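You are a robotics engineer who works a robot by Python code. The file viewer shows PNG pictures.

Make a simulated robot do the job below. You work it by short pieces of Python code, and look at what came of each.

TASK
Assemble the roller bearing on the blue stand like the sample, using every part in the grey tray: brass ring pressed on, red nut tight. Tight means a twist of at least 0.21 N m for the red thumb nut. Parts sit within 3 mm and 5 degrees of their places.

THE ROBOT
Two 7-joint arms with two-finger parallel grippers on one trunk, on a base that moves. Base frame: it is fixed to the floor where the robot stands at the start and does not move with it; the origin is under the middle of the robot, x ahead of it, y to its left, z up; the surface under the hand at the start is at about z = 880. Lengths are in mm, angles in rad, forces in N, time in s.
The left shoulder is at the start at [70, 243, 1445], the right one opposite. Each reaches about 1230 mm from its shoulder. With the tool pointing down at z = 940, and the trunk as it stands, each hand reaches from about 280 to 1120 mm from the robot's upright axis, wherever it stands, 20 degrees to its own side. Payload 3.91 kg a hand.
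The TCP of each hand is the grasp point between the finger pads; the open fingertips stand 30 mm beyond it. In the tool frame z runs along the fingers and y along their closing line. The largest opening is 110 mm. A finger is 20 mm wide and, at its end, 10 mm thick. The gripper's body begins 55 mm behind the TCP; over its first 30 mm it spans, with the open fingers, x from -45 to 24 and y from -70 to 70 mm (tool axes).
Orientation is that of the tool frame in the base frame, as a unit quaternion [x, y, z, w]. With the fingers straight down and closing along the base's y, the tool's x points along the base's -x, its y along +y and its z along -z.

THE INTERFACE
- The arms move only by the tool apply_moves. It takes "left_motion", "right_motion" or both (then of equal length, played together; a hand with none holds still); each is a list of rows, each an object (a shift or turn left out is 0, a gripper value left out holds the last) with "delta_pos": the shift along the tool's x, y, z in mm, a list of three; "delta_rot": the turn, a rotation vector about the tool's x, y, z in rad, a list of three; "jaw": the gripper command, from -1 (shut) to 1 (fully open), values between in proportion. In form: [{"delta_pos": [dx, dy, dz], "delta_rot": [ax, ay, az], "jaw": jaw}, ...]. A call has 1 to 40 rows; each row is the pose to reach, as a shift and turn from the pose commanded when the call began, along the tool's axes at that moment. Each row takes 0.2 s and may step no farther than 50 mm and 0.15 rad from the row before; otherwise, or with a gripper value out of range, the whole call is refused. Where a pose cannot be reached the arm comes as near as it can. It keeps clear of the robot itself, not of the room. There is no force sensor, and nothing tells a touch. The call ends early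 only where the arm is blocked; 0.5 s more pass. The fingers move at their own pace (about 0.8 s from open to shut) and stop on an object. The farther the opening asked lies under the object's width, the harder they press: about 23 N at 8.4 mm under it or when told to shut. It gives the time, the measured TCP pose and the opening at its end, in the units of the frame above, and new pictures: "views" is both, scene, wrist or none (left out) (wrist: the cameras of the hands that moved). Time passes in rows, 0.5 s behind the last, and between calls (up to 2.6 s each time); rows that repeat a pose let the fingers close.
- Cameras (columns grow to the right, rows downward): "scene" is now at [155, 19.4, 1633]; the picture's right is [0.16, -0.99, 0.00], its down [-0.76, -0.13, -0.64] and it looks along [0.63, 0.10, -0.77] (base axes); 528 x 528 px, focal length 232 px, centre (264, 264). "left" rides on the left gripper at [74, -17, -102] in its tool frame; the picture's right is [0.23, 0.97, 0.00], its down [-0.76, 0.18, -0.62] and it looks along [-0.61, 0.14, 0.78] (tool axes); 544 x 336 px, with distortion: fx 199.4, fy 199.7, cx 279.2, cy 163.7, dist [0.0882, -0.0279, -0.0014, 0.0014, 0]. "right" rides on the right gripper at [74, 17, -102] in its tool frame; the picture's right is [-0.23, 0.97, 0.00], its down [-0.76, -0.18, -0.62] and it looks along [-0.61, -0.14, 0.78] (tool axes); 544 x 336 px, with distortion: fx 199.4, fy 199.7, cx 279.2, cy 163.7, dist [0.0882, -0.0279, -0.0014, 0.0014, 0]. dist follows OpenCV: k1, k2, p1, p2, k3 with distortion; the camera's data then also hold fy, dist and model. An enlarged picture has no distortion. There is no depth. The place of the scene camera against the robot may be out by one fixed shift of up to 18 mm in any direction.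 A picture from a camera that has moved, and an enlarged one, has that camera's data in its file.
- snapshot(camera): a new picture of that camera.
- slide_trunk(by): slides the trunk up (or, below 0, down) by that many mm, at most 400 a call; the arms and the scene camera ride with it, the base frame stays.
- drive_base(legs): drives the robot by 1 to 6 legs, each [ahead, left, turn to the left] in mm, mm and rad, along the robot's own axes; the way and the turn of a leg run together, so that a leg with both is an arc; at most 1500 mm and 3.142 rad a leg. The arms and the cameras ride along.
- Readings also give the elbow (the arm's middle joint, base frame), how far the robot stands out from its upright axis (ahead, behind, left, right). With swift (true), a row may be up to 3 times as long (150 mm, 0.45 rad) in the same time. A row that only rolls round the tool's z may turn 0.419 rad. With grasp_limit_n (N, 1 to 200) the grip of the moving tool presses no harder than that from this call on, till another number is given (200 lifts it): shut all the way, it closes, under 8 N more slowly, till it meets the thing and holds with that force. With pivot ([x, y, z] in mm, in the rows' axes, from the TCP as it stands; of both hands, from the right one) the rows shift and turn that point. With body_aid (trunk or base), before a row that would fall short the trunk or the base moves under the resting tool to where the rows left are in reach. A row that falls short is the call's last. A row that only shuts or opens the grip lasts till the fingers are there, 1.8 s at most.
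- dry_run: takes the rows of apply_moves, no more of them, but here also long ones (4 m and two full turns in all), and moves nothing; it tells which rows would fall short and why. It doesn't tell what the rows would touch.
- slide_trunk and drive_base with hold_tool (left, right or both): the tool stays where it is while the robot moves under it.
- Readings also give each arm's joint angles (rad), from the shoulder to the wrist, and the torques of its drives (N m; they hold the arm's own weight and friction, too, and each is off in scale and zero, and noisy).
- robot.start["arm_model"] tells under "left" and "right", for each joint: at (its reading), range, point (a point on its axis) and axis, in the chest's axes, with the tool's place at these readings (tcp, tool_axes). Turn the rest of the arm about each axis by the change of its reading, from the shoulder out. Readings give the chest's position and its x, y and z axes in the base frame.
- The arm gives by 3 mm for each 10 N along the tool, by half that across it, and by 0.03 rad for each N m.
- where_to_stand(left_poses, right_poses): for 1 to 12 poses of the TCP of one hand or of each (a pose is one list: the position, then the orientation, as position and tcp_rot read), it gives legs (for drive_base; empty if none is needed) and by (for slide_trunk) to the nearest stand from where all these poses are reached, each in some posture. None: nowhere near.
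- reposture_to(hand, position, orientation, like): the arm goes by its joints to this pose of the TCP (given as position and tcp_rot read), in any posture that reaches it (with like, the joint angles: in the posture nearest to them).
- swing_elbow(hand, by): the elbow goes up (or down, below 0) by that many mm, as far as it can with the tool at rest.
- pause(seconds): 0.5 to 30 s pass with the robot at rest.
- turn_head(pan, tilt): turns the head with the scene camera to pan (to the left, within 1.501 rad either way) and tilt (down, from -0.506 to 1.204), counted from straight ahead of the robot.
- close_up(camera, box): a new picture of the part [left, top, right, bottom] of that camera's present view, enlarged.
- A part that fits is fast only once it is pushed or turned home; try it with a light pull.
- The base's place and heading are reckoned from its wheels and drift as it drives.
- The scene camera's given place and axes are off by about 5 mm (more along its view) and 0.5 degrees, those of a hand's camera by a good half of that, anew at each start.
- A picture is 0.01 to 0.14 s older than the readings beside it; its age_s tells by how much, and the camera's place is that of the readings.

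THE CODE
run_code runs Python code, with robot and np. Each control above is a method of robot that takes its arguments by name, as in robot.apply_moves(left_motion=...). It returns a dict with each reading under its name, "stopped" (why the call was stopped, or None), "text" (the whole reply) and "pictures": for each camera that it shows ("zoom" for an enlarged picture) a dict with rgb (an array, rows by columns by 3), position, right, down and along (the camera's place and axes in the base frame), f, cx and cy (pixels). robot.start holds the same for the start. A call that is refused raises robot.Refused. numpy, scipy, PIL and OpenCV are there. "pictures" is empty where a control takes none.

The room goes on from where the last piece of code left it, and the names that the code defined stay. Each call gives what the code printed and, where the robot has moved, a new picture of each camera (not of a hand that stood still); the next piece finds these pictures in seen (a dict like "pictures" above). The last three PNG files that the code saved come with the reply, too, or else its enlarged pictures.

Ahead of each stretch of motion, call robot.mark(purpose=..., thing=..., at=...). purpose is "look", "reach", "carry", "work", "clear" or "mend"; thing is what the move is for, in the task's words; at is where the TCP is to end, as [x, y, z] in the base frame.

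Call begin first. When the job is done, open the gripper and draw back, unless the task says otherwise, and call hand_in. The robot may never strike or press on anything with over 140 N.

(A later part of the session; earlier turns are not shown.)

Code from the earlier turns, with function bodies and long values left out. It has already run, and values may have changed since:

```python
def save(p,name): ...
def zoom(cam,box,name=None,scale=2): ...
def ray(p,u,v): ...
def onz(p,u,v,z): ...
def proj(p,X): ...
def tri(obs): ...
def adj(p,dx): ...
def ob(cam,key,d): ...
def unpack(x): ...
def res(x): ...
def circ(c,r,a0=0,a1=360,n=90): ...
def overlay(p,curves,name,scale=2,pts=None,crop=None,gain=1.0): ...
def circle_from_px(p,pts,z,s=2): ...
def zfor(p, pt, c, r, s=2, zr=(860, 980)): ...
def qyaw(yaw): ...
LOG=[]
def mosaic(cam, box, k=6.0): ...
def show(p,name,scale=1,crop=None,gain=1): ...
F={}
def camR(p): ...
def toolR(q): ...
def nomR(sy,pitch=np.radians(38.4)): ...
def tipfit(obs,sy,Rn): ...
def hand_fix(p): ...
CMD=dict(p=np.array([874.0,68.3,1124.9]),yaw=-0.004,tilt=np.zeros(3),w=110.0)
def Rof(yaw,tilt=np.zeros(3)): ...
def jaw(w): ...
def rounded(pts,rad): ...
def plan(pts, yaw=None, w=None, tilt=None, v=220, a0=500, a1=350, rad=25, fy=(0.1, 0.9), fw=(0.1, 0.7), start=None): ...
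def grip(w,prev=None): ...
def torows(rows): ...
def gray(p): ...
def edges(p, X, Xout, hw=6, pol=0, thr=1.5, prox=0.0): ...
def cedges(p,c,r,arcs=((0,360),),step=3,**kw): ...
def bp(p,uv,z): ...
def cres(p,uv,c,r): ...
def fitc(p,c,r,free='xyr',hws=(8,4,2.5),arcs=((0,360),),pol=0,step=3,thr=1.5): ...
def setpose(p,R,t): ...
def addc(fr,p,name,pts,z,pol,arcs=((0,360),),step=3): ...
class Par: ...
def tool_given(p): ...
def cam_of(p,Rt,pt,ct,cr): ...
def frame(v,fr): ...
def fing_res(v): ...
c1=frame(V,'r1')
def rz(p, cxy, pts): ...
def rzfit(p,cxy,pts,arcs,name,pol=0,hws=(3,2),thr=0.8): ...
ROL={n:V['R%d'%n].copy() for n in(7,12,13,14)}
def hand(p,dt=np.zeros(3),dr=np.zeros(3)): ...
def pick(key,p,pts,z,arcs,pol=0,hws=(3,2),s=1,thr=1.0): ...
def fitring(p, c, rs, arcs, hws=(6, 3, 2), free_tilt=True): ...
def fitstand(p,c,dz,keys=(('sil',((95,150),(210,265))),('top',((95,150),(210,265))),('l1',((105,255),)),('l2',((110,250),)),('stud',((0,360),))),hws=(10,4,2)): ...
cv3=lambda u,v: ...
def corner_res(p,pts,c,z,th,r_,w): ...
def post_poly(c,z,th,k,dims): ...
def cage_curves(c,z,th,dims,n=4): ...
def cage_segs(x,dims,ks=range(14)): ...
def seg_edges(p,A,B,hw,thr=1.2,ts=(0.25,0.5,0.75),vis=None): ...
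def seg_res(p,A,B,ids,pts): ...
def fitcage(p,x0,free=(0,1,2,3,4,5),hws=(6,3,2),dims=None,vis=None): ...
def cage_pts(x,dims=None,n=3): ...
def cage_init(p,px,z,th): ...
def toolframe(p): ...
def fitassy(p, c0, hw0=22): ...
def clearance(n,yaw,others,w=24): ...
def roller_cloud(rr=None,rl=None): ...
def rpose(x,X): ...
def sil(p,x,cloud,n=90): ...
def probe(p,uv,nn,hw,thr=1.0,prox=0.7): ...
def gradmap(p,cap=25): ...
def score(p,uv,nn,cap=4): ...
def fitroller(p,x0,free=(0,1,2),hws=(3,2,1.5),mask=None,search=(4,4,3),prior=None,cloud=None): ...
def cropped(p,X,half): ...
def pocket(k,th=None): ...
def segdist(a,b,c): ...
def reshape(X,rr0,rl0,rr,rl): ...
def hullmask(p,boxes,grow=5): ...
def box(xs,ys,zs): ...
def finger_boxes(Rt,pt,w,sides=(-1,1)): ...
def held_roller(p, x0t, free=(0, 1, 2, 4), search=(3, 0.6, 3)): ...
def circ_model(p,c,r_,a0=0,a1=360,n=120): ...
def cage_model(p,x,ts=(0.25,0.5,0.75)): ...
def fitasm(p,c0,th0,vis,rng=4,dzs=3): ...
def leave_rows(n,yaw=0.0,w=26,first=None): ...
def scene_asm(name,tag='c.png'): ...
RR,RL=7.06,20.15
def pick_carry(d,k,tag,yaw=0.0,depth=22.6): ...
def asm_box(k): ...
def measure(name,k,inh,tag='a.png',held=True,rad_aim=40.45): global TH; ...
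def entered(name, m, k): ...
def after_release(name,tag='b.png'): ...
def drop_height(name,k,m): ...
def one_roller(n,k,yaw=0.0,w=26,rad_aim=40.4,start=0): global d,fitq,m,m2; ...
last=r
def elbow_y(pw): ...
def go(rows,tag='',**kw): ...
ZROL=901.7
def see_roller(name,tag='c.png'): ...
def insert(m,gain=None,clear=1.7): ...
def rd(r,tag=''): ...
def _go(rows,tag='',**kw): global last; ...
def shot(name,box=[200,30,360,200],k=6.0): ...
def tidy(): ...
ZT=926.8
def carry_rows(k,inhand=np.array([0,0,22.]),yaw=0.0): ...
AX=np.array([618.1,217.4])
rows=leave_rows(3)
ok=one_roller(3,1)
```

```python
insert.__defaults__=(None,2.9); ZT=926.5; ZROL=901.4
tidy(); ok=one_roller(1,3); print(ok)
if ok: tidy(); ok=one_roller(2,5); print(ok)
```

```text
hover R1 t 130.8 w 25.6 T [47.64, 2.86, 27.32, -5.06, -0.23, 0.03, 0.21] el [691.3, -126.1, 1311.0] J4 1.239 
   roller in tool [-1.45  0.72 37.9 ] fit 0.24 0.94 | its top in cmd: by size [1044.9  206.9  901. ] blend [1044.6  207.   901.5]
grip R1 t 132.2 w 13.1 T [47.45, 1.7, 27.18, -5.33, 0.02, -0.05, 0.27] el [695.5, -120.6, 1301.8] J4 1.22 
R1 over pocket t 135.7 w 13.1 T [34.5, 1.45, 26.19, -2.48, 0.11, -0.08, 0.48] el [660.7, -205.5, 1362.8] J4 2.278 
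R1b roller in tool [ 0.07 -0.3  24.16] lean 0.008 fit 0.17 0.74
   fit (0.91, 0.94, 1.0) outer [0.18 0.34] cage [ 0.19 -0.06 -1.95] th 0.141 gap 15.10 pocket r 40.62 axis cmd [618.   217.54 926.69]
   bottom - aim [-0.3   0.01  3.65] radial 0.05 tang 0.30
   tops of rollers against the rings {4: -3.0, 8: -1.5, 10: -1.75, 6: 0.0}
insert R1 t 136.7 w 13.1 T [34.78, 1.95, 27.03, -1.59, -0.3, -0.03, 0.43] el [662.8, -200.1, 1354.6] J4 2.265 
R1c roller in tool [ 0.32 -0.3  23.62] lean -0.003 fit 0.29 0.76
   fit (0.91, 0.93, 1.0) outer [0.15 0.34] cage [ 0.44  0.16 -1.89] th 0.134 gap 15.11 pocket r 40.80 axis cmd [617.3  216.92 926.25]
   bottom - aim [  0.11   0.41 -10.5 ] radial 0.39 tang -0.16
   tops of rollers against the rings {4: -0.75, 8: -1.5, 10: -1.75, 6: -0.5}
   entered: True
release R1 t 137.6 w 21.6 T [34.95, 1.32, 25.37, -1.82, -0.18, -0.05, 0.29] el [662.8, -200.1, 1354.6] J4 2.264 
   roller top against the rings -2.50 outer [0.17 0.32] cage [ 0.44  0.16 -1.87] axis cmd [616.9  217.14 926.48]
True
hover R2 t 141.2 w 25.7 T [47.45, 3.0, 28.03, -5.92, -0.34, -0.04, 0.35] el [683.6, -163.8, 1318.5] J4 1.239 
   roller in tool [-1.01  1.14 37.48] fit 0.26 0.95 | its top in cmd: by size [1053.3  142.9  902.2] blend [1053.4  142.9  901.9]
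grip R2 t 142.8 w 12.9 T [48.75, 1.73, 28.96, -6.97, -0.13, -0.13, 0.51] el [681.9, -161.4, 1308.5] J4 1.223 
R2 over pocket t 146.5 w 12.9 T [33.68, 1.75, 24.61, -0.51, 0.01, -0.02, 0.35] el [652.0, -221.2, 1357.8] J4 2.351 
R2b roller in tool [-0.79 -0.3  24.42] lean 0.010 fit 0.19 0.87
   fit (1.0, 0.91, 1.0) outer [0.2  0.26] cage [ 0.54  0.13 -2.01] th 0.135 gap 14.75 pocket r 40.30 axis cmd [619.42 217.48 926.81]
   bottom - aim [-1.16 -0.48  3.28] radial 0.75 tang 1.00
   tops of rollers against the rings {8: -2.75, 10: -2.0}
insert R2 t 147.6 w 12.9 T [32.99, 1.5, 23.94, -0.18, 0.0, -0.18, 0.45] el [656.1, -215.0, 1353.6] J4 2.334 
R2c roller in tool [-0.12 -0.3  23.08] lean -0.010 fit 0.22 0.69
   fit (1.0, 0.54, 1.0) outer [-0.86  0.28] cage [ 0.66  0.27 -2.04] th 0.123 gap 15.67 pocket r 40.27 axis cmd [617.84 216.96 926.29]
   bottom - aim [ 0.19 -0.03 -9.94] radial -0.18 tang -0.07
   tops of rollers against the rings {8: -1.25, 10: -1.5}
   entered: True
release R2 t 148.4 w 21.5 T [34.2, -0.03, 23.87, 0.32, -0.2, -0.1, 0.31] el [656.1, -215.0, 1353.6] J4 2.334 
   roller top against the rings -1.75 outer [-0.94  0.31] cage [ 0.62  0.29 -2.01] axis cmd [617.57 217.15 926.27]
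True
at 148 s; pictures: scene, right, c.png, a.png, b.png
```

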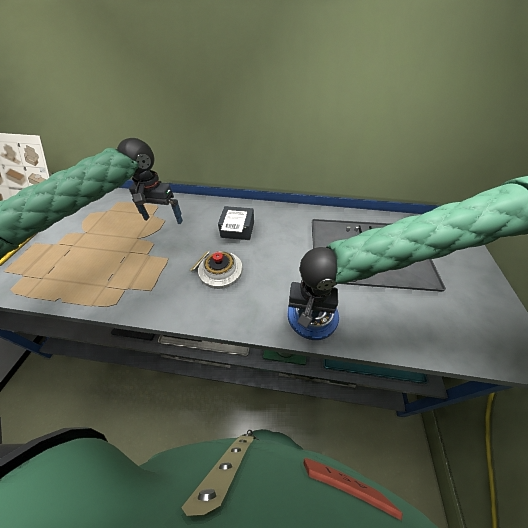

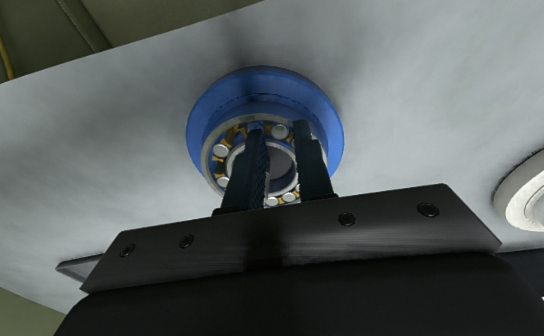

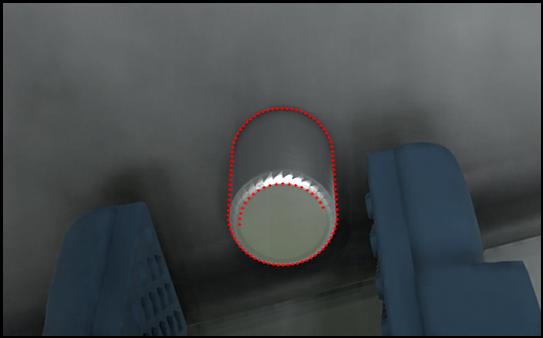

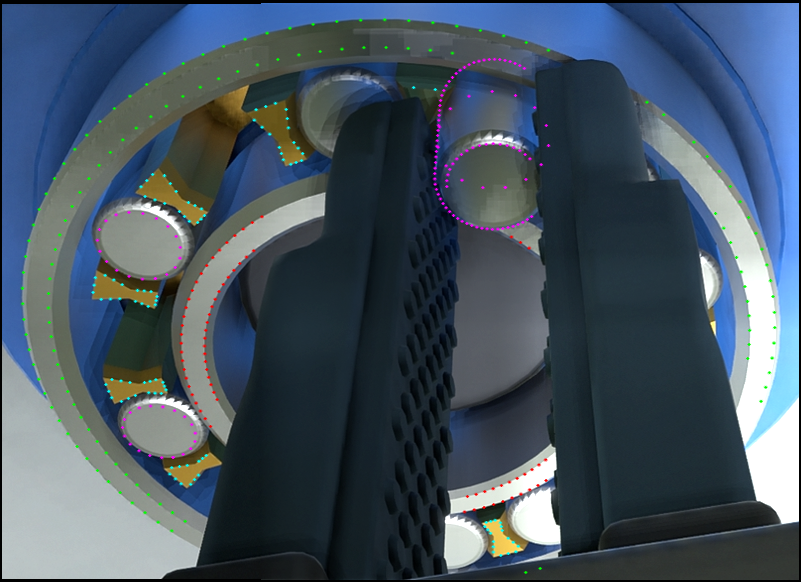

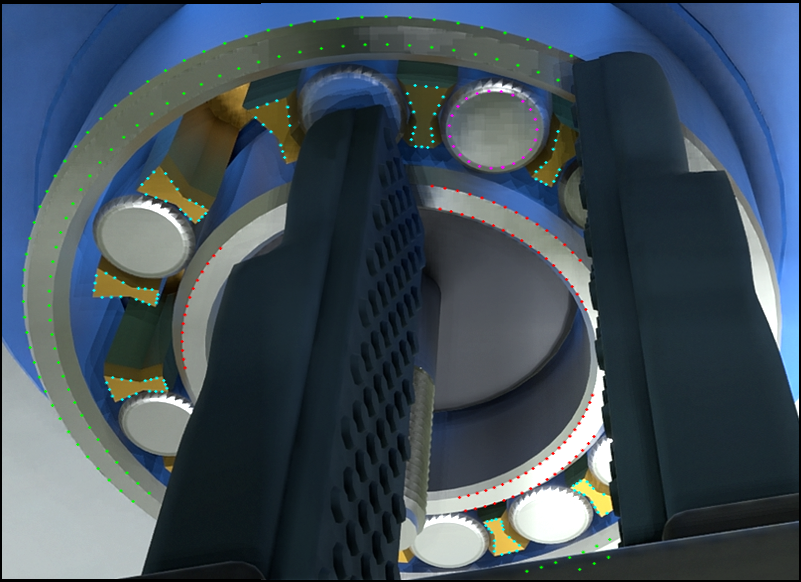

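```python
AX=np.array([617.9,217.3]); POFF=np.array([1.8,0.7]); ZROL=901.0
tidy(); ok=one_roller(4,7,yaw=-0.6,w=24,rad_aim=40.2); print(ok)
if ok: tidy(); ok=one_roller(5,9,rad_aim=40.2); print(ok)
```

```text
hover R4 t 152.3 w 23.8 T [46.99, 2.04, 28.7, -6.45, -0.3, 0.27, 0.41] el [656.0, -210.6, 1328.2] J4 1.339 
   roller in tool [ 2.03  0.32 37.16] fit 0.24 0.95 | its top in cmd: by size [1023.7   92.4  902.7] blend [1024.    92.   901.8]
grip R4 t 153.9 w 12.9 T [45.59, 2.23, 28.46, -4.65, -0.19, 0.01, 0.28] el [661.7, -206.6, 1317.7] J4 1.333 
R4 over pocket t 157.5 w 12.9 T [33.31, 2.19, 24.18, -0.15, -0.14, -0.02, 0.46] el [628.0, -260.9, 1358.8] J4 2.381 
R4b roller in tool [-2.14 -0.3  24.35] lean 0.014 fit 0.18 0.84
   fit (1.0, 0.92, 1.0) outer [0.15 0.29] cage [ 0.58  0.37 -1.92] th 0.123 gap 14.55 pocket r 40.03 axis cmd [618.99 219.37 926.08]
   bottom - aim [ 0.3  -2.49  4.08] radial 0.56 tang 2.44
   tops of rollers against the rings {2: -1.5, 4: -1.75, 6: -3.0, 1: -1.75, 3: -2.25, 5: -3.0}
insert R4 t 158.8 w 12.9 T [31.74, 0.74, 25.08, -1.14, -0.61, 0.46, 0.56] el [634.1, -254.0, 1350.4] J4 2.367 
R4c roller in tool [-1.77 -0.3  23.52] lean -0.007 fit 0.24 0.83
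   fit (0.99, 0.81, 1.0) outer [-0.31  0.07] cage [ 0.28  0.22 -1.93] th 0.122 gap 15.06 pocket r 40.37 axis cmd [617.85 218.23 926.14]
   bottom - aim [  0.8   -0.01 -10.66] radial -0.75 tang 0.28
   tops of rollers against the rings {2: -1.75, 4: -2.25, 1: -1.75, 3: -2.5, 5: -2.0}
   entered: True
release R4 t 159.5 w 21.5 T [32.27, 2.49, 23.37, 0.57, -0.29, 0.13, 0.3] el [633.2, -253.1, 1352.5] J4 2.367 
   roller top against the rings -2.50 outer [-0.31  0.1 ] cage [ 0.19  0.24 -1.89] axis cmd [617.53 217.22 926.03]
True
hover R5 t 163.1 w 25.5 T [45.78, 1.73, 27.32, -5.36, -0.23, 0.07, 0.52] el [650.3, -226.5, 1331.7] J4 1.323 
   roller in tool [ 0.63  0.26 37.56] fit 0.2 0.94 | its top in cmd: by size [1031.4   57.7  901.6] blend [1031.4   57.7  901.4]
grip R5 t 164.5 w 12.9 T [46.23, 1.82, 27.9, -6.09, 0.0, -0.13, 0.36] el [651.6, -226.0, 1322.7] J4 1.312 
R5 over pocket t 168.0 w 12.9 T [30.61, 1.77, 23.67, 0.14, -0.27, -0.02, 0.5] el [611.1, -280.4, 1365.8] J4 2.351 
R5b roller in tool [-1.57 -0.3  24.51] lean 0.012 fit 0.21 0.89
   fit (0.99, 0.93, 0.97) outer [-0.3   0.11] cage [ 0.19  0.31 -1.99] th 0.121 gap 14.78 pocket r 40.34 axis cmd [619.93 216.2  926.75]
   bottom - aim [-0.89  0.27  3.25] radial 0.04 tang -0.93
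   tops of rollers against the rings {2: -2.5, 4: -2.5, 8: -1.25, 6: -3.0, 0: -1.75, 13: -2.0, 1: -2.5, 3: -2.5, 5: -3.0, 7: -2.75}
insert R5 t 169.2 w 12.9 T [32.09, 1.22, 25.3, -1.07, -0.09, 0.95, 0.38] el [619.2, -280.0, 1360.0] J4 2.34 
R5c roller in tool [-0.84 -0.3  23.2 ] lean 0.004 fit 0.38 0.81
   fit (0.97, 0.93, 1.0) outer [-0.31  0.04] cage [-0.1   0.15 -1.96] th 0.105 gap 14.85 pocket r 40.59 axis cmd [619.12 216.85 925.95]
   bottom - aim [ 0.05 -0.14 -9.75] radial 0.12 tang 0.10
   tops of rollers against the rings {2: -2.5, 4: -3.25, 6: -3.25, 1: -2.0, 3: -2.75, 5: -2.5, 7: -1.5}
   entered: True
release R5 t 169.9 w 21.5 T [30.56, 1.33, 23.78, 0.45, 0.07, 0.14, 0.32] el [616.2, -278.3, 1356.7] J4 2.339 
   roller top against the rings -3.25 outer [-0.32  0.05] cage [-0.13  0.14 -1.92] axis cmd [618.89 215.95 925.99]
True
at 170 s; pictures: scene, right, c.png, a.png, b.png
```

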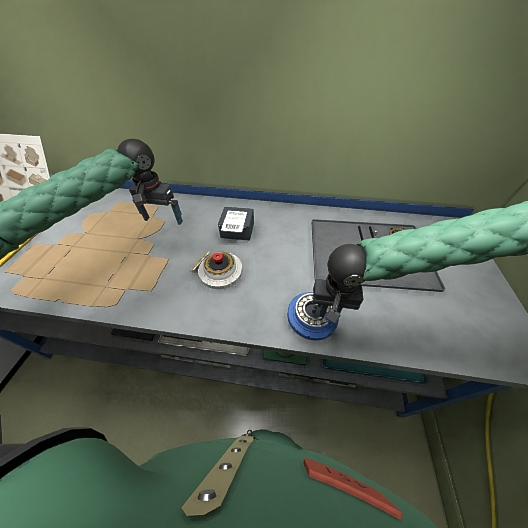

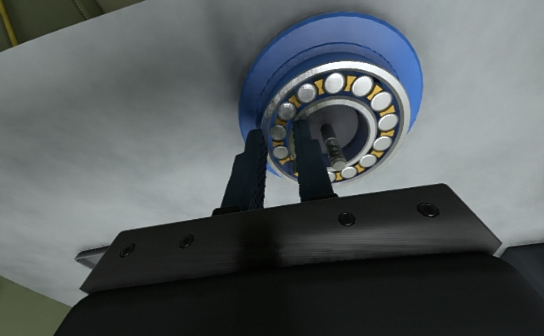

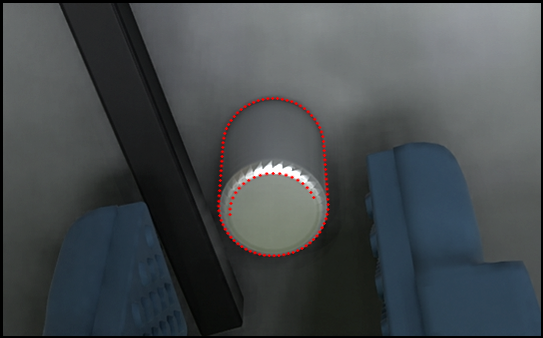

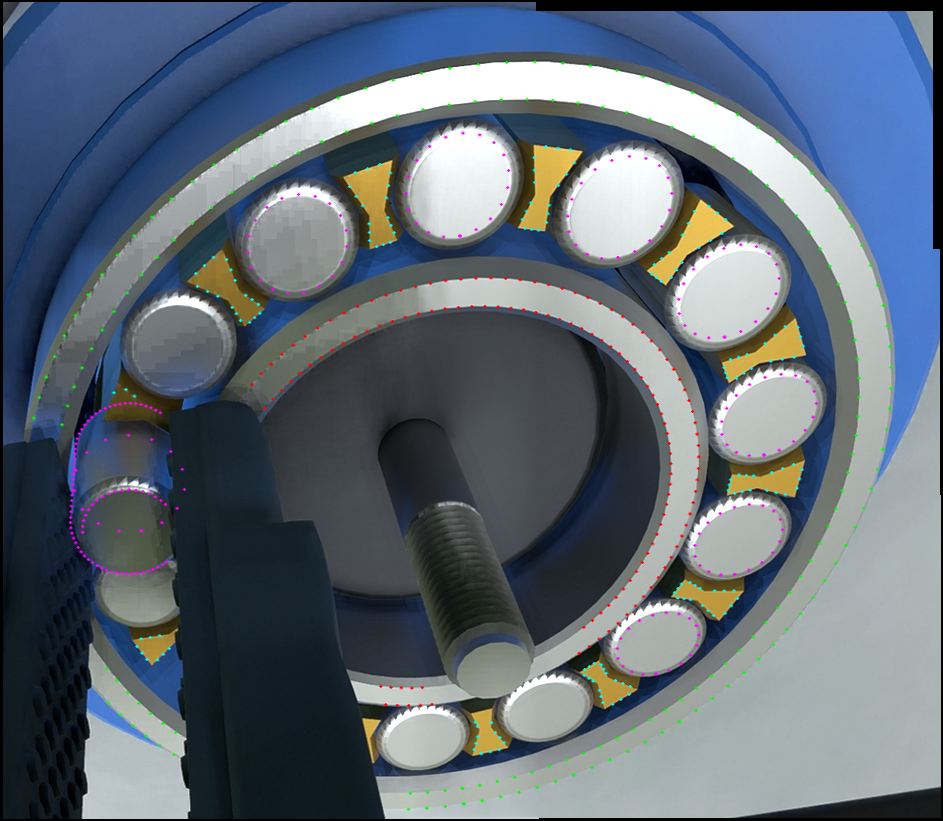

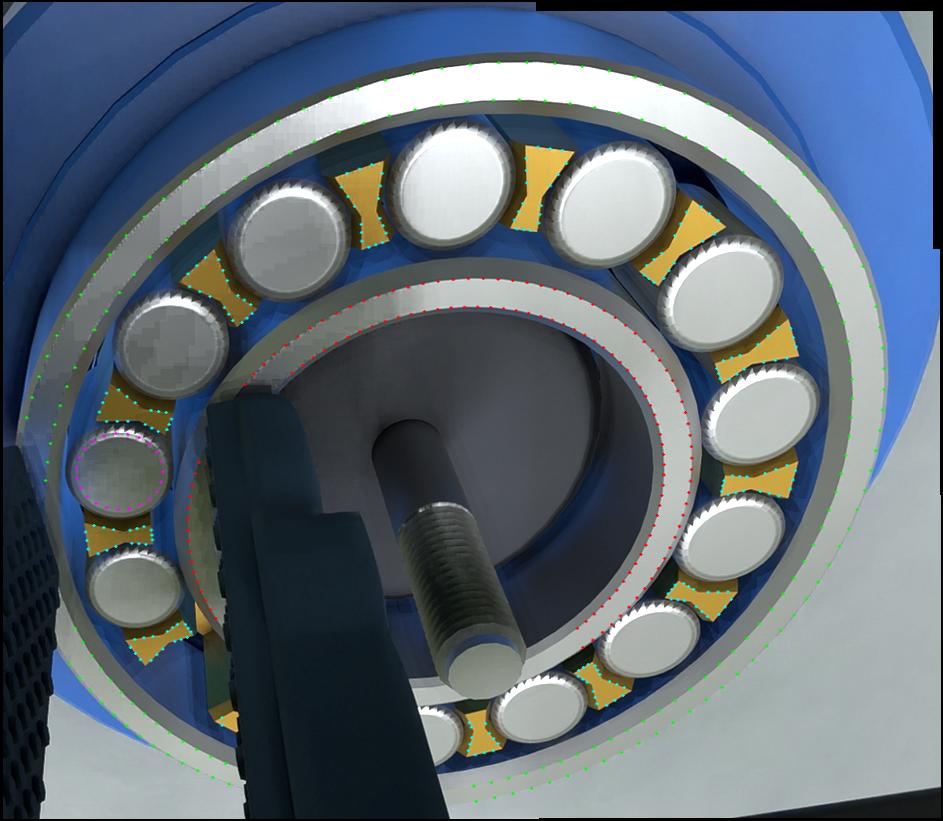

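```python
AX=np.array([618.6,216.9]); ZT=926.3; tidy()
robot.mark(purpose='reach',thing='roller',at=list(np.r_[ROL[6],925]))
go(leave_rows(6),'hover R6'); d,fitq=see_roller('R6a','c.png')
pb=shot('brass0',[60,110,245,215]); pn=shot('nut0',[235,0,325,56])
if fitq>0.8 and np.linalg.norm(d[:2])<4.5: print(one_roller(6,11,rad_aim=40.3,start=1))
show(pb,'d.png',gain=1.3)
```

```text
hover R6 t 173.4 w 25.8 T [44.85, 0.72, 28.27, -5.19, -0.35, 0.25, 0.52] el [624.0, -271.4, 1335.6] J4 1.354 
   roller in tool [-0.54  0.03 37.67] fit 0.29 0.92 | its top in cmd: by size [1022.1  -13.7  901.2] blend [1022.1  -13.7  901.3]
grip R6 t 175.0 w 12.7 T [44.26, 2.47, 28.6, -5.05, -0.1, 0.16, 0.54] el [626.6, -266.6, 1329.8] J4 1.337 
R6 over pocket t 178.3 w 12.7 T [34.91, 0.65, 25.23, -0.4, -0.18, 0.05, 0.42] el [617.5, -276.4, 1377.2] J4 2.279 
R6b roller in tool [ 0.39 -0.3  22.97] lean 0.007 fit 0.23 0.91
   fit (1.0, 0.98, 1.0) outer [-0.31  0.04] cage [-0.18  0.14 -1.92] th 0.105 gap 14.59 pocket r 40.49 axis cmd [618.08 215.78 924.55]
   bottom - aim [0.41 0.56 6.78] radial -0.26 tang 0.64
   tops of rollers against the rings {2: -2.5, 4: -2.75, 8: -2.0, 10: -2.25, 0: -2.5, 1: -2.5, 3: -2.25, 5: -4.0, 7: -4.0, 9: -3.25}
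insert R6 t 179.5 w 12.7 T [32.8, 1.14, 23.6, 0.07, 0.09, -0.23, 0.32] el [620.0, -278.6, 1364.1] J4 2.267 
R6c roller in tool [ 0.71 -0.3  22.32] lean -0.000 fit 0.29 0.77
   fit (0.99, 0.92, 1.0) outer [-0.36  0.08] cage [-0.2   0.03 -1.87] th 0.102 gap 14.54 pocket r 40.57 axis cmd [618.16 217.05 926.14]
   bottom - aim [  0.13  -0.31 -10.46] radial 0.33 tang -0.05
   tops of rollers against the rings {2: -3.25, 4: -2.5, 8: -2.25, 10: -1.25, 0: -1.75, 1: -3.25, 3: -3.25, 5: -3.75, 7: -4.0, 9: -3.0}
   entered: True
release R6 t 180.3 w 21.6 T [33.35, 0.82, 24.8, -1.02, -0.07, 0.01, 0.39] el [620.0, -278.6, 1364.1] J4 2.267 
   roller top against the rings -3.25 outer [-0.34  0.08] cage [-0.36 -0.14 -1.88] axis cmd [619.04 217.58 926.32]
True
at 180 s; pictures: scene, right, a.png, b.png, d.png
```

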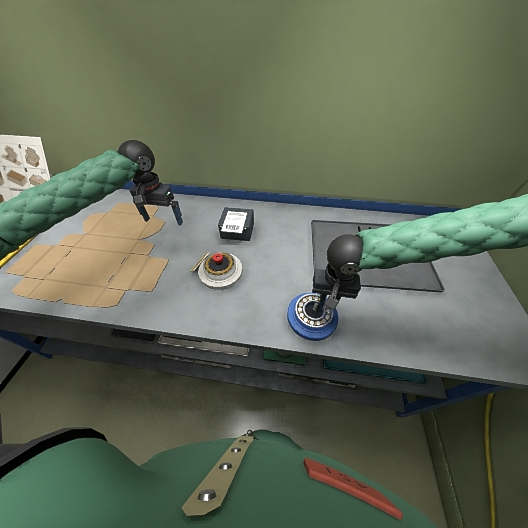

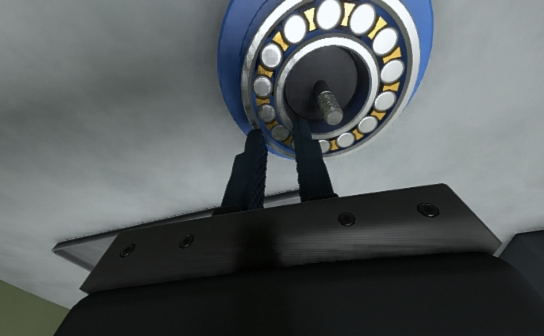

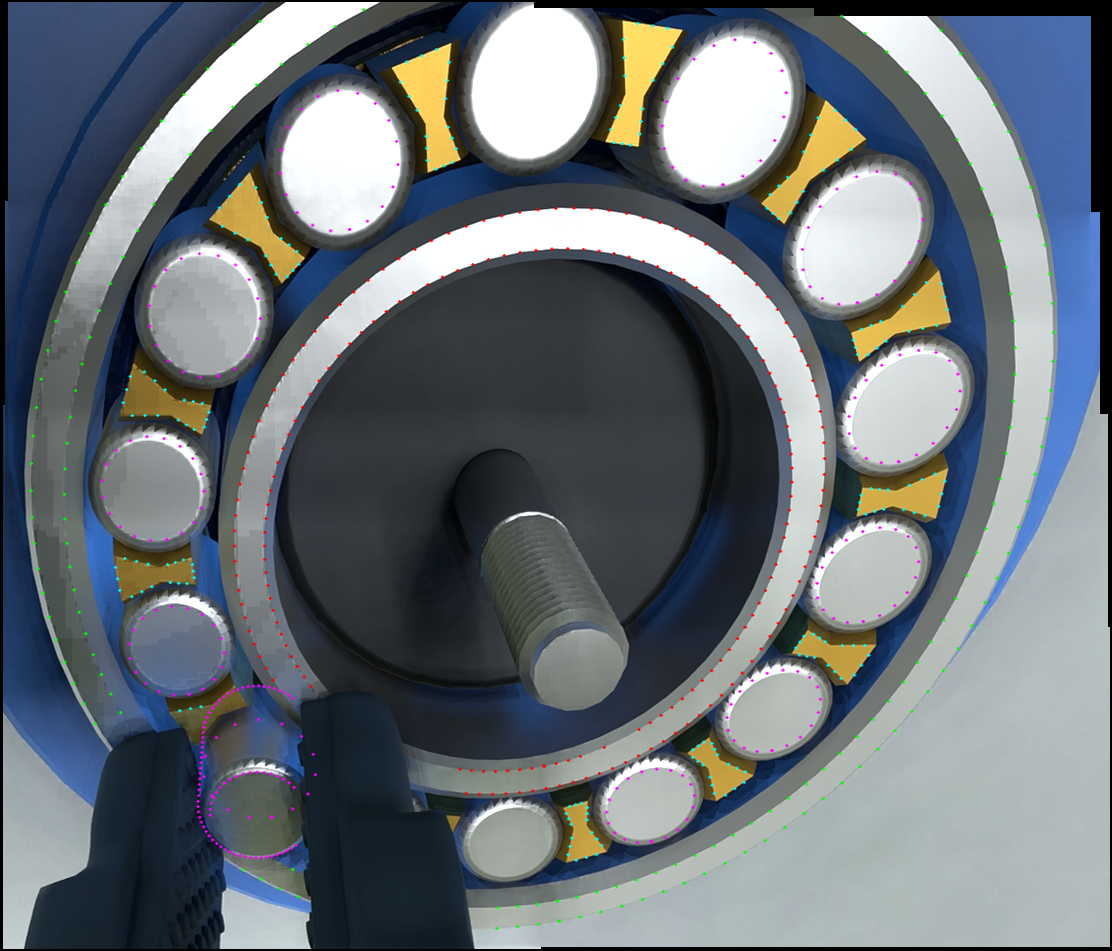

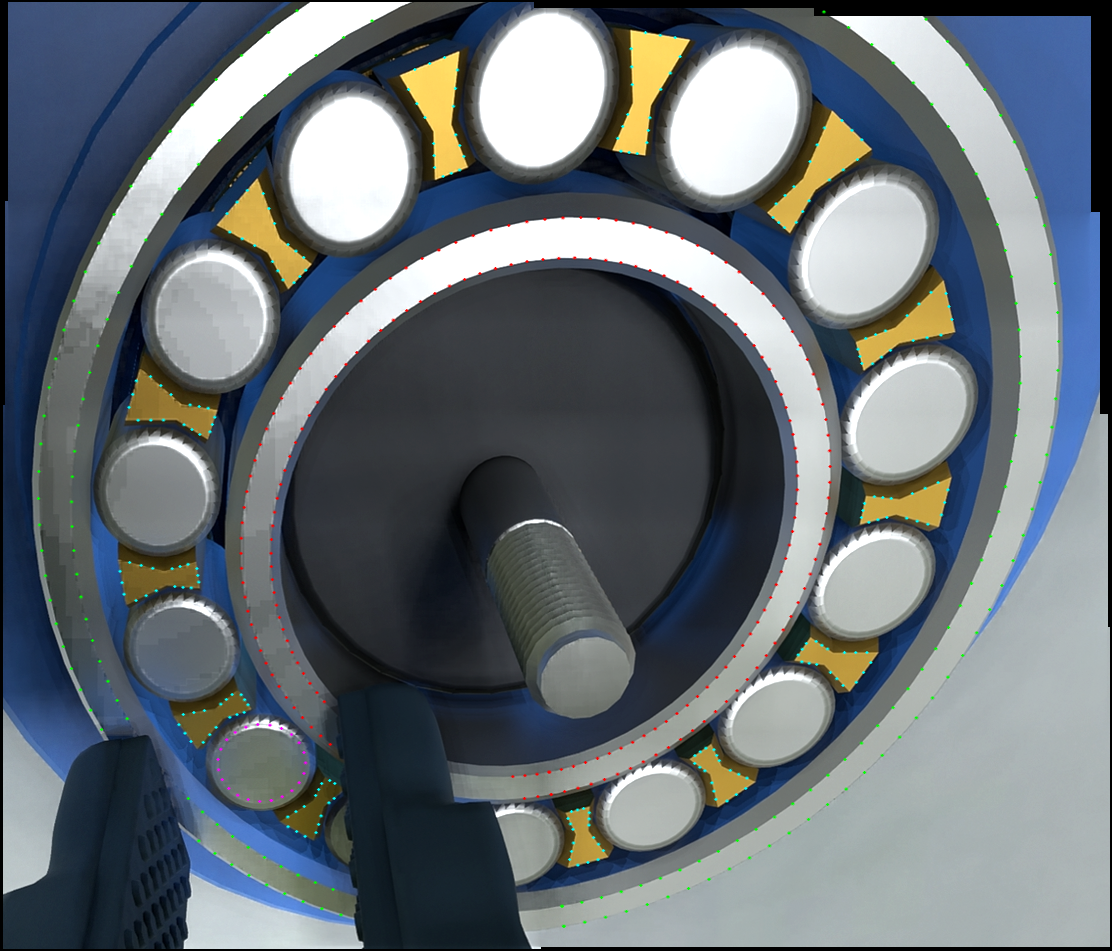

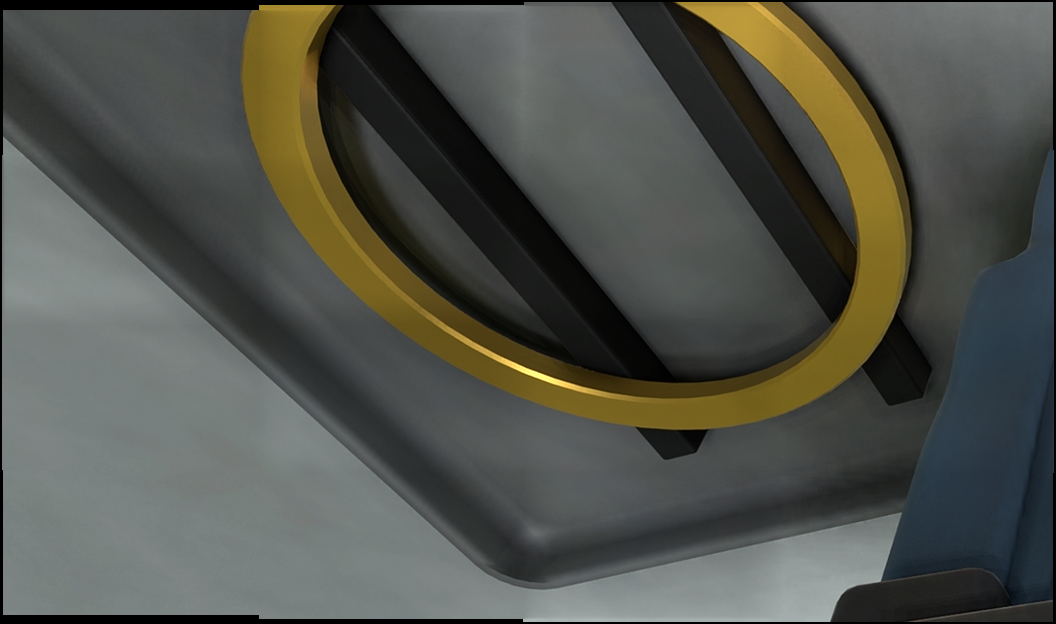

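```python
cb=hand(F['brass0']); Rt,ptb=tool_given(F['brass0']); floor_b=ptb[2]-37.67-20.05; print('floor in this view',floor_b, 'cmd - given',F['brass0']['cmd']['p']-ptb)
for z in floor_b+np.array([9,10,11,12]):
    print(round(z-floor_b),circle_from_px(cb,[(242,80),(300,228),(480,378),(690,430),(905,250),(820,72)],z,1),circle_from_px(cb,[(300,90),(350,248),(500,365),(680,398),(858,240),(760,62)],z,1)[:2])
for z in 884.6+np.array([9,10,11,12]):
    print('r1',round(z-884.6),circle_from_px(c1,[(612,826),(700,860),(756,950),(715,1018),(640,1030)],z,1)[:2],circle_from_px(c1,[(622,846),(690,880),(735,950),(705,998),(630,1008)],z,1)[:2])
zb=floor_b+10
cb_,ro,uv,rms,k=fitc(cb,*circle_from_px(cb,[(242,80),(300,228),(480,378),(690,430),(905,250),(820,72)],zb,1)[:2],hws=(3,2),arcs=((-100,130),)); print(cb_,ro,rms,k)
cb2,ri,uv,rms,k=fitc(cb,*circle_from_px(cb,[(300,90),(350,248),(500,365),(680,398),(858,240),(760,62)],zb,1)[:2],hws=(3,2),arcs=((-100,130),)); print(cb2,ri,rms,k)
a=rzfit(cb,cb2[:2],[(318,80),(360,225),(500,340),(690,383),(780,366)],((-100,20),),'bore bottom'); 
b=rzfit(cb,cb2[:2],[(305,90),(355,245),(500,360),(690,394),(780,378)],((-100,20),),'bore chamfer foot',hws=(1.5,1.5))
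overlay(cb,[circ(cb_,ro),circ(cb2,ri),circ(*a),circ(*b)],'a.png',scale=1.5,gain=1.3)
print('rail corner top/bottom',[ (z,onz(cb,923,398,floor_b+z)[:2].round(1)) for z in(5,6,7)],onz(cb,932,370,floor_b)[:2])
show(F['nut0'],'b.png',scale=1.5,gain=1.3)
```

```text
floor in this view 883.5152076284132 cmd - given [ 0.995  3.    -2.235]
9 (array([1018.391, -116.694,  892.515]), np.float64(44.95023548467122), np.float64(0.4756160717372282)) (array([1018.229, -117.04 ,  892.515]), np.float64(38.73488978850148))
10 (array([1017.898, -115.894,  893.515]), np.float64(44.644062882265615), np.float64(0.47237647556858775)) (array([1017.738, -116.238,  893.515]), np.float64(38.471052193837394))
11 (array([1017.406, -115.094,  894.515]), np.float64(44.337890279862336), np.float64(0.4691368794000894)) (array([1017.246, -115.436,  894.515]), np.float64(38.207214599139334))
12 (array([1016.914, -114.295,  895.515]), np.float64(44.03171767746039), np.float64(0.46589728323796464)) (array([1016.755, -114.634,  895.515]), np.float64(37.943377004497215))
r1 9 (array([1017.339, -113.796,  893.6  ]), np.float64(45.23657052798767)) (array([1016.846, -112.15 ,  893.6  ]), np.float64(35.880704862799554))
r1 10 (array([1016.678, -113.194,  894.6  ]), np.float64(45.0994146692449)) (array([1016.187, -111.553,  894.6  ]), np.float64(35.77191569438981))
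r1 11 (array([1016.018, -112.592,  895.6  ]), np.float64(44.96225881048238)) (array([1015.528, -110.956,  895.6  ]), np.float64(35.66312652599282))
r1 12 (array([1015.357, -111.99 ,  896.6  ]), np.float64(44.82510295171222)) (array([1014.869, -110.36 ,  896.6  ]), np.float64(35.554337357625364))
[1017.507 -115.661  893.515] 45.08651000997354 0.36378458173911593 1.0
[1017.841 -116.119  893.515] 38.710479543658 0.21218134864103205 1.0
bore bottom z 888.81 r 38.24 40 0.25
bore chamfer foot z 892.83 r 38.15 40 0.21
rail corner top/bottom [(5, array([1067.6,  -86.2])), (6, array([1066.8,  -85.6])), (7, array([1066.,  -85.]))] [1065.828  -84.982]
at 180 s; pictures: a.png, b.png
```

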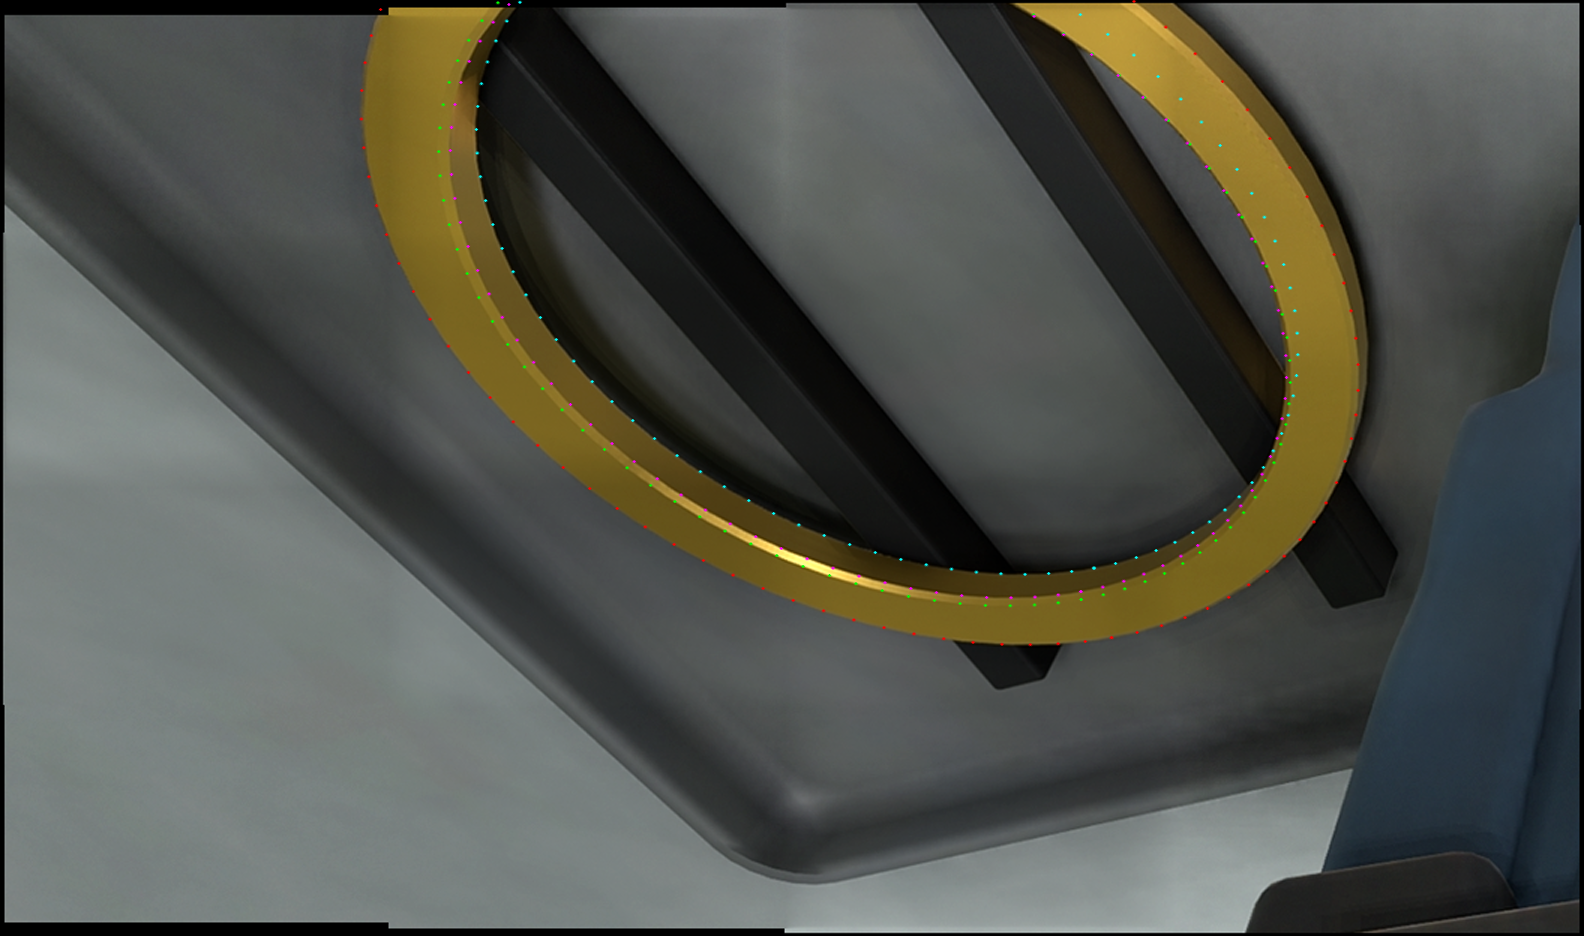

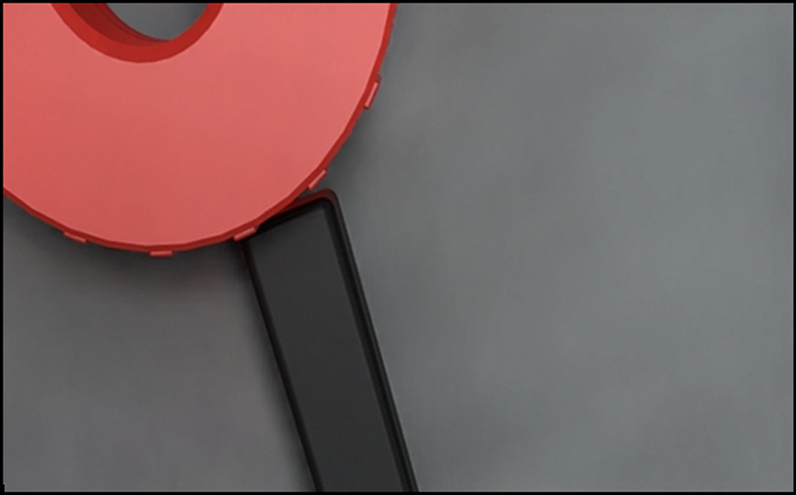

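```python
print('tray wall',onz(cb,330,400,floor_b)[:2],onz(cb,100,200,floor_b)[:2])
TIP=31.8
robot.mark(purpose='reach',thing='brass ring',at=[1017,-113,921])
p0=CMD['p'].copy(); hv=np.array([1017.9,-111.4,893.3+TIP+8])
rows=plan([np.r_[p0[:2],988],np.r_[hv[:2],972],hv],rad=[18,28],w=102,fw=(0.3,1),a0=400,a1=250)
go(rows,'hover brass'); print(last['stands out'][3]-last['robot x, y, heading'][1])
p=shot('brass1',[195,45,365,185]); c=hand(p); Rt,pt=tool_given(p)
show(p,'a.png',gain=1.2)
zoom('scene',[291,290,335,334],'b.png')
```

```text
tray wall [1048.98  -191.859] [1004.649 -197.607]
hover brass t 183.8 w 102.1 T [42.74, 1.72, 27.81, -6.68, -0.13, -0.09, 0.59] el [589.7, -310.2, 1334.8] J4 1.314 
403.3
at 184 s; pictures: scene, right, a.png, b.png
```

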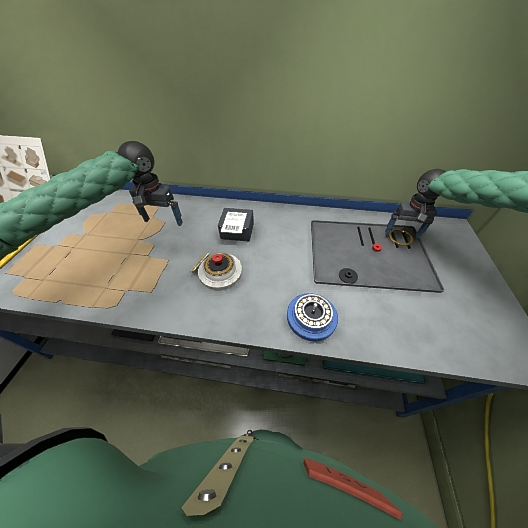

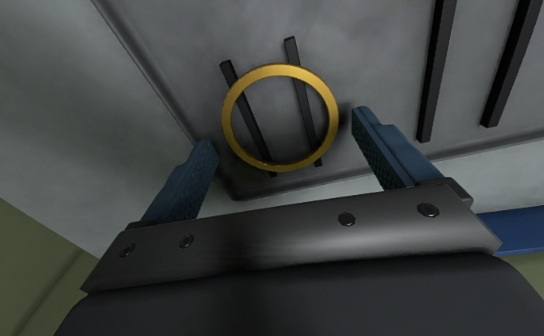

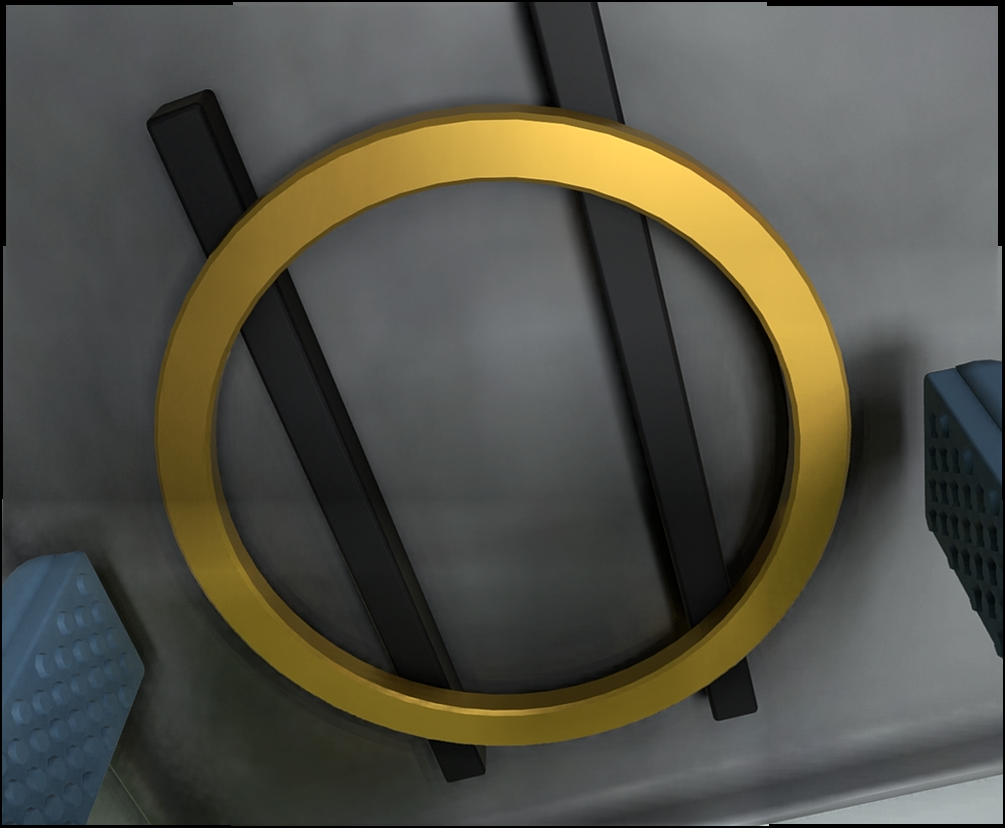

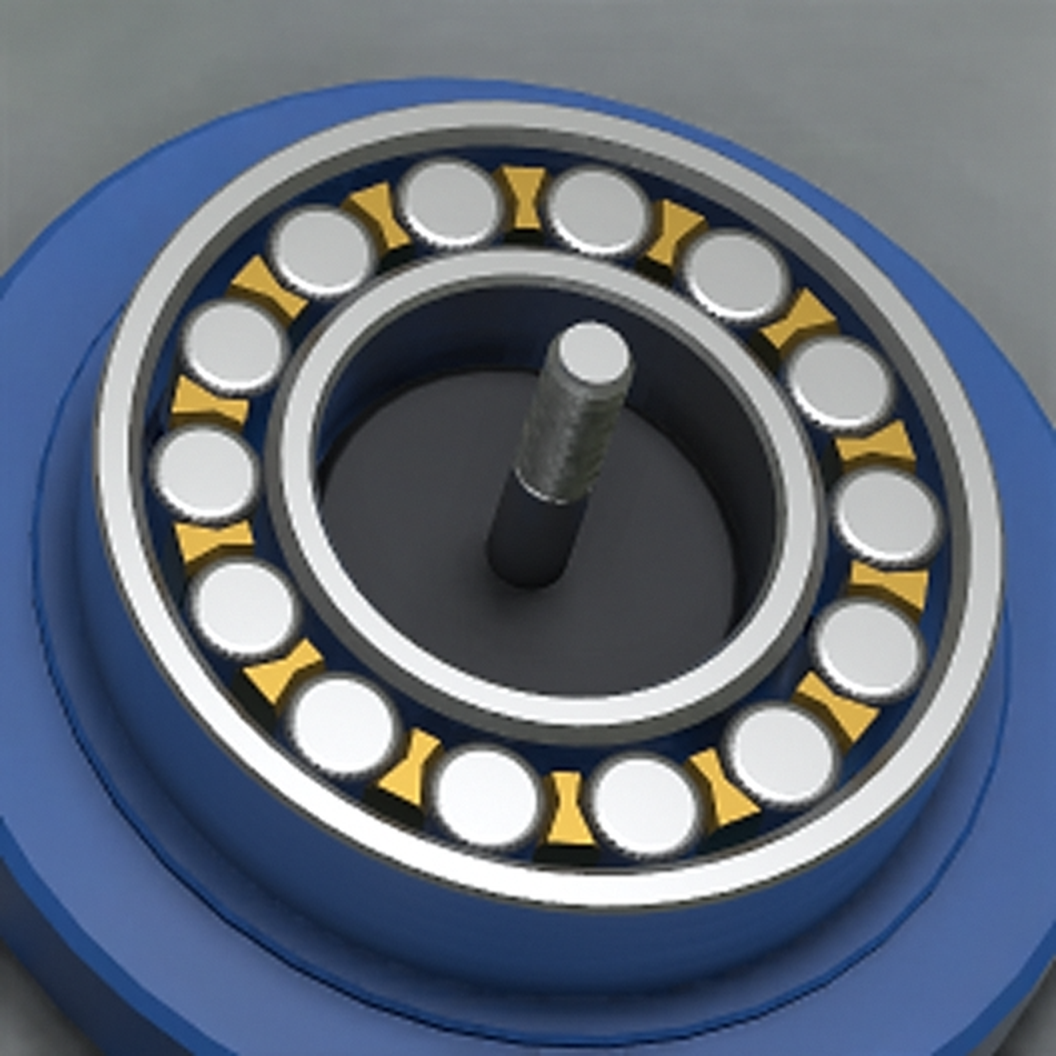

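```python
z=pt[2]-39.8
co_,ro,_,rms,k=fitc(c,*circle_from_px(c,[(500,120),(159,430),(848,430),(500,745)],z,1)[:2],hws=(3,2),arcs=((130,230),(-70,70))); print(co_,ro,rms,k)
ci_,ri,_,rms,k=fitc(c,*circle_from_px(c,[(500,177),(209,430),(799,430),(500,716)],z,1)[:2],hws=(2.5,1.5)); print(ci_,ri,rms,k, 'in tool',Rt.T@(ci_-pt))
a=rzfit(c,ci_[:2],[(500,694),(300,618),(700,620),(232,510)],((-65,75),),'bore bottom',hws=(2,1.5))
b=rzfit(c,ci_[:2],[(500,709),(290,630),(710,632),(216,440),(792,440)],((-80,100),),'bore chamfer foot',hws=(1.5,1.5))
e_=rzfit(c,ci_[:2],[(500,113),(156,430),(851,430)],((100,130),(250,290)),'outer chamfer foot',hws=(1.5,1.5))
# size from the side view, taking its top 12.2 mm over the tray's floor
cb2,ri0,_,_,_=fitc(cb,np.r_[1016.7,-114.5,floor_b+12.2],38.15,hws=(3,2),arcs=((-100,130),)); print('side view',cb2,ri0,'-> in tool z',(c['position'][2]-z)*ri0/ri-(c['position'][2]-pt[2]))
print('rail',[(hh,(onz(c,757,710,z-5.2)-onz(c,751,672,z-5.2-hh)).round(2)) for hh in(6,7,8)])
overlay(c,[circ(co_,ro),circ(ci_,ri),circ(*a),circ(*b),circ(*e_)],'a.png',scale=1.5,gain=1.2)
```

```text
[1016.921 -114.811  895.324] 43.899343335071364 0.33884330395384543 0.9736842105263158
[1016.891 -114.84   895.324] 38.04874865752484 0.20533262223410878 1.0 in tool [ 1.281  0.449 39.803]
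bore bottom z 890.82 r 37.51 46 0.23
bore chamfer foot z 894.71 r 37.44 60 0.19
outer chamfer foot z 894.56 r 44.47 23 0.3
side view [1016.76  -114.357  895.715] 38.12701177499795 -> in tool z 40.084273230096244
rail [(6, array([ 2.79, -0.33,  6.  ])), (7, array([ 2.  , -0.42,  7.  ])), (8, array([ 1.2, -0.5,  8. ]))]
at 184 s; pictures: a.png
```

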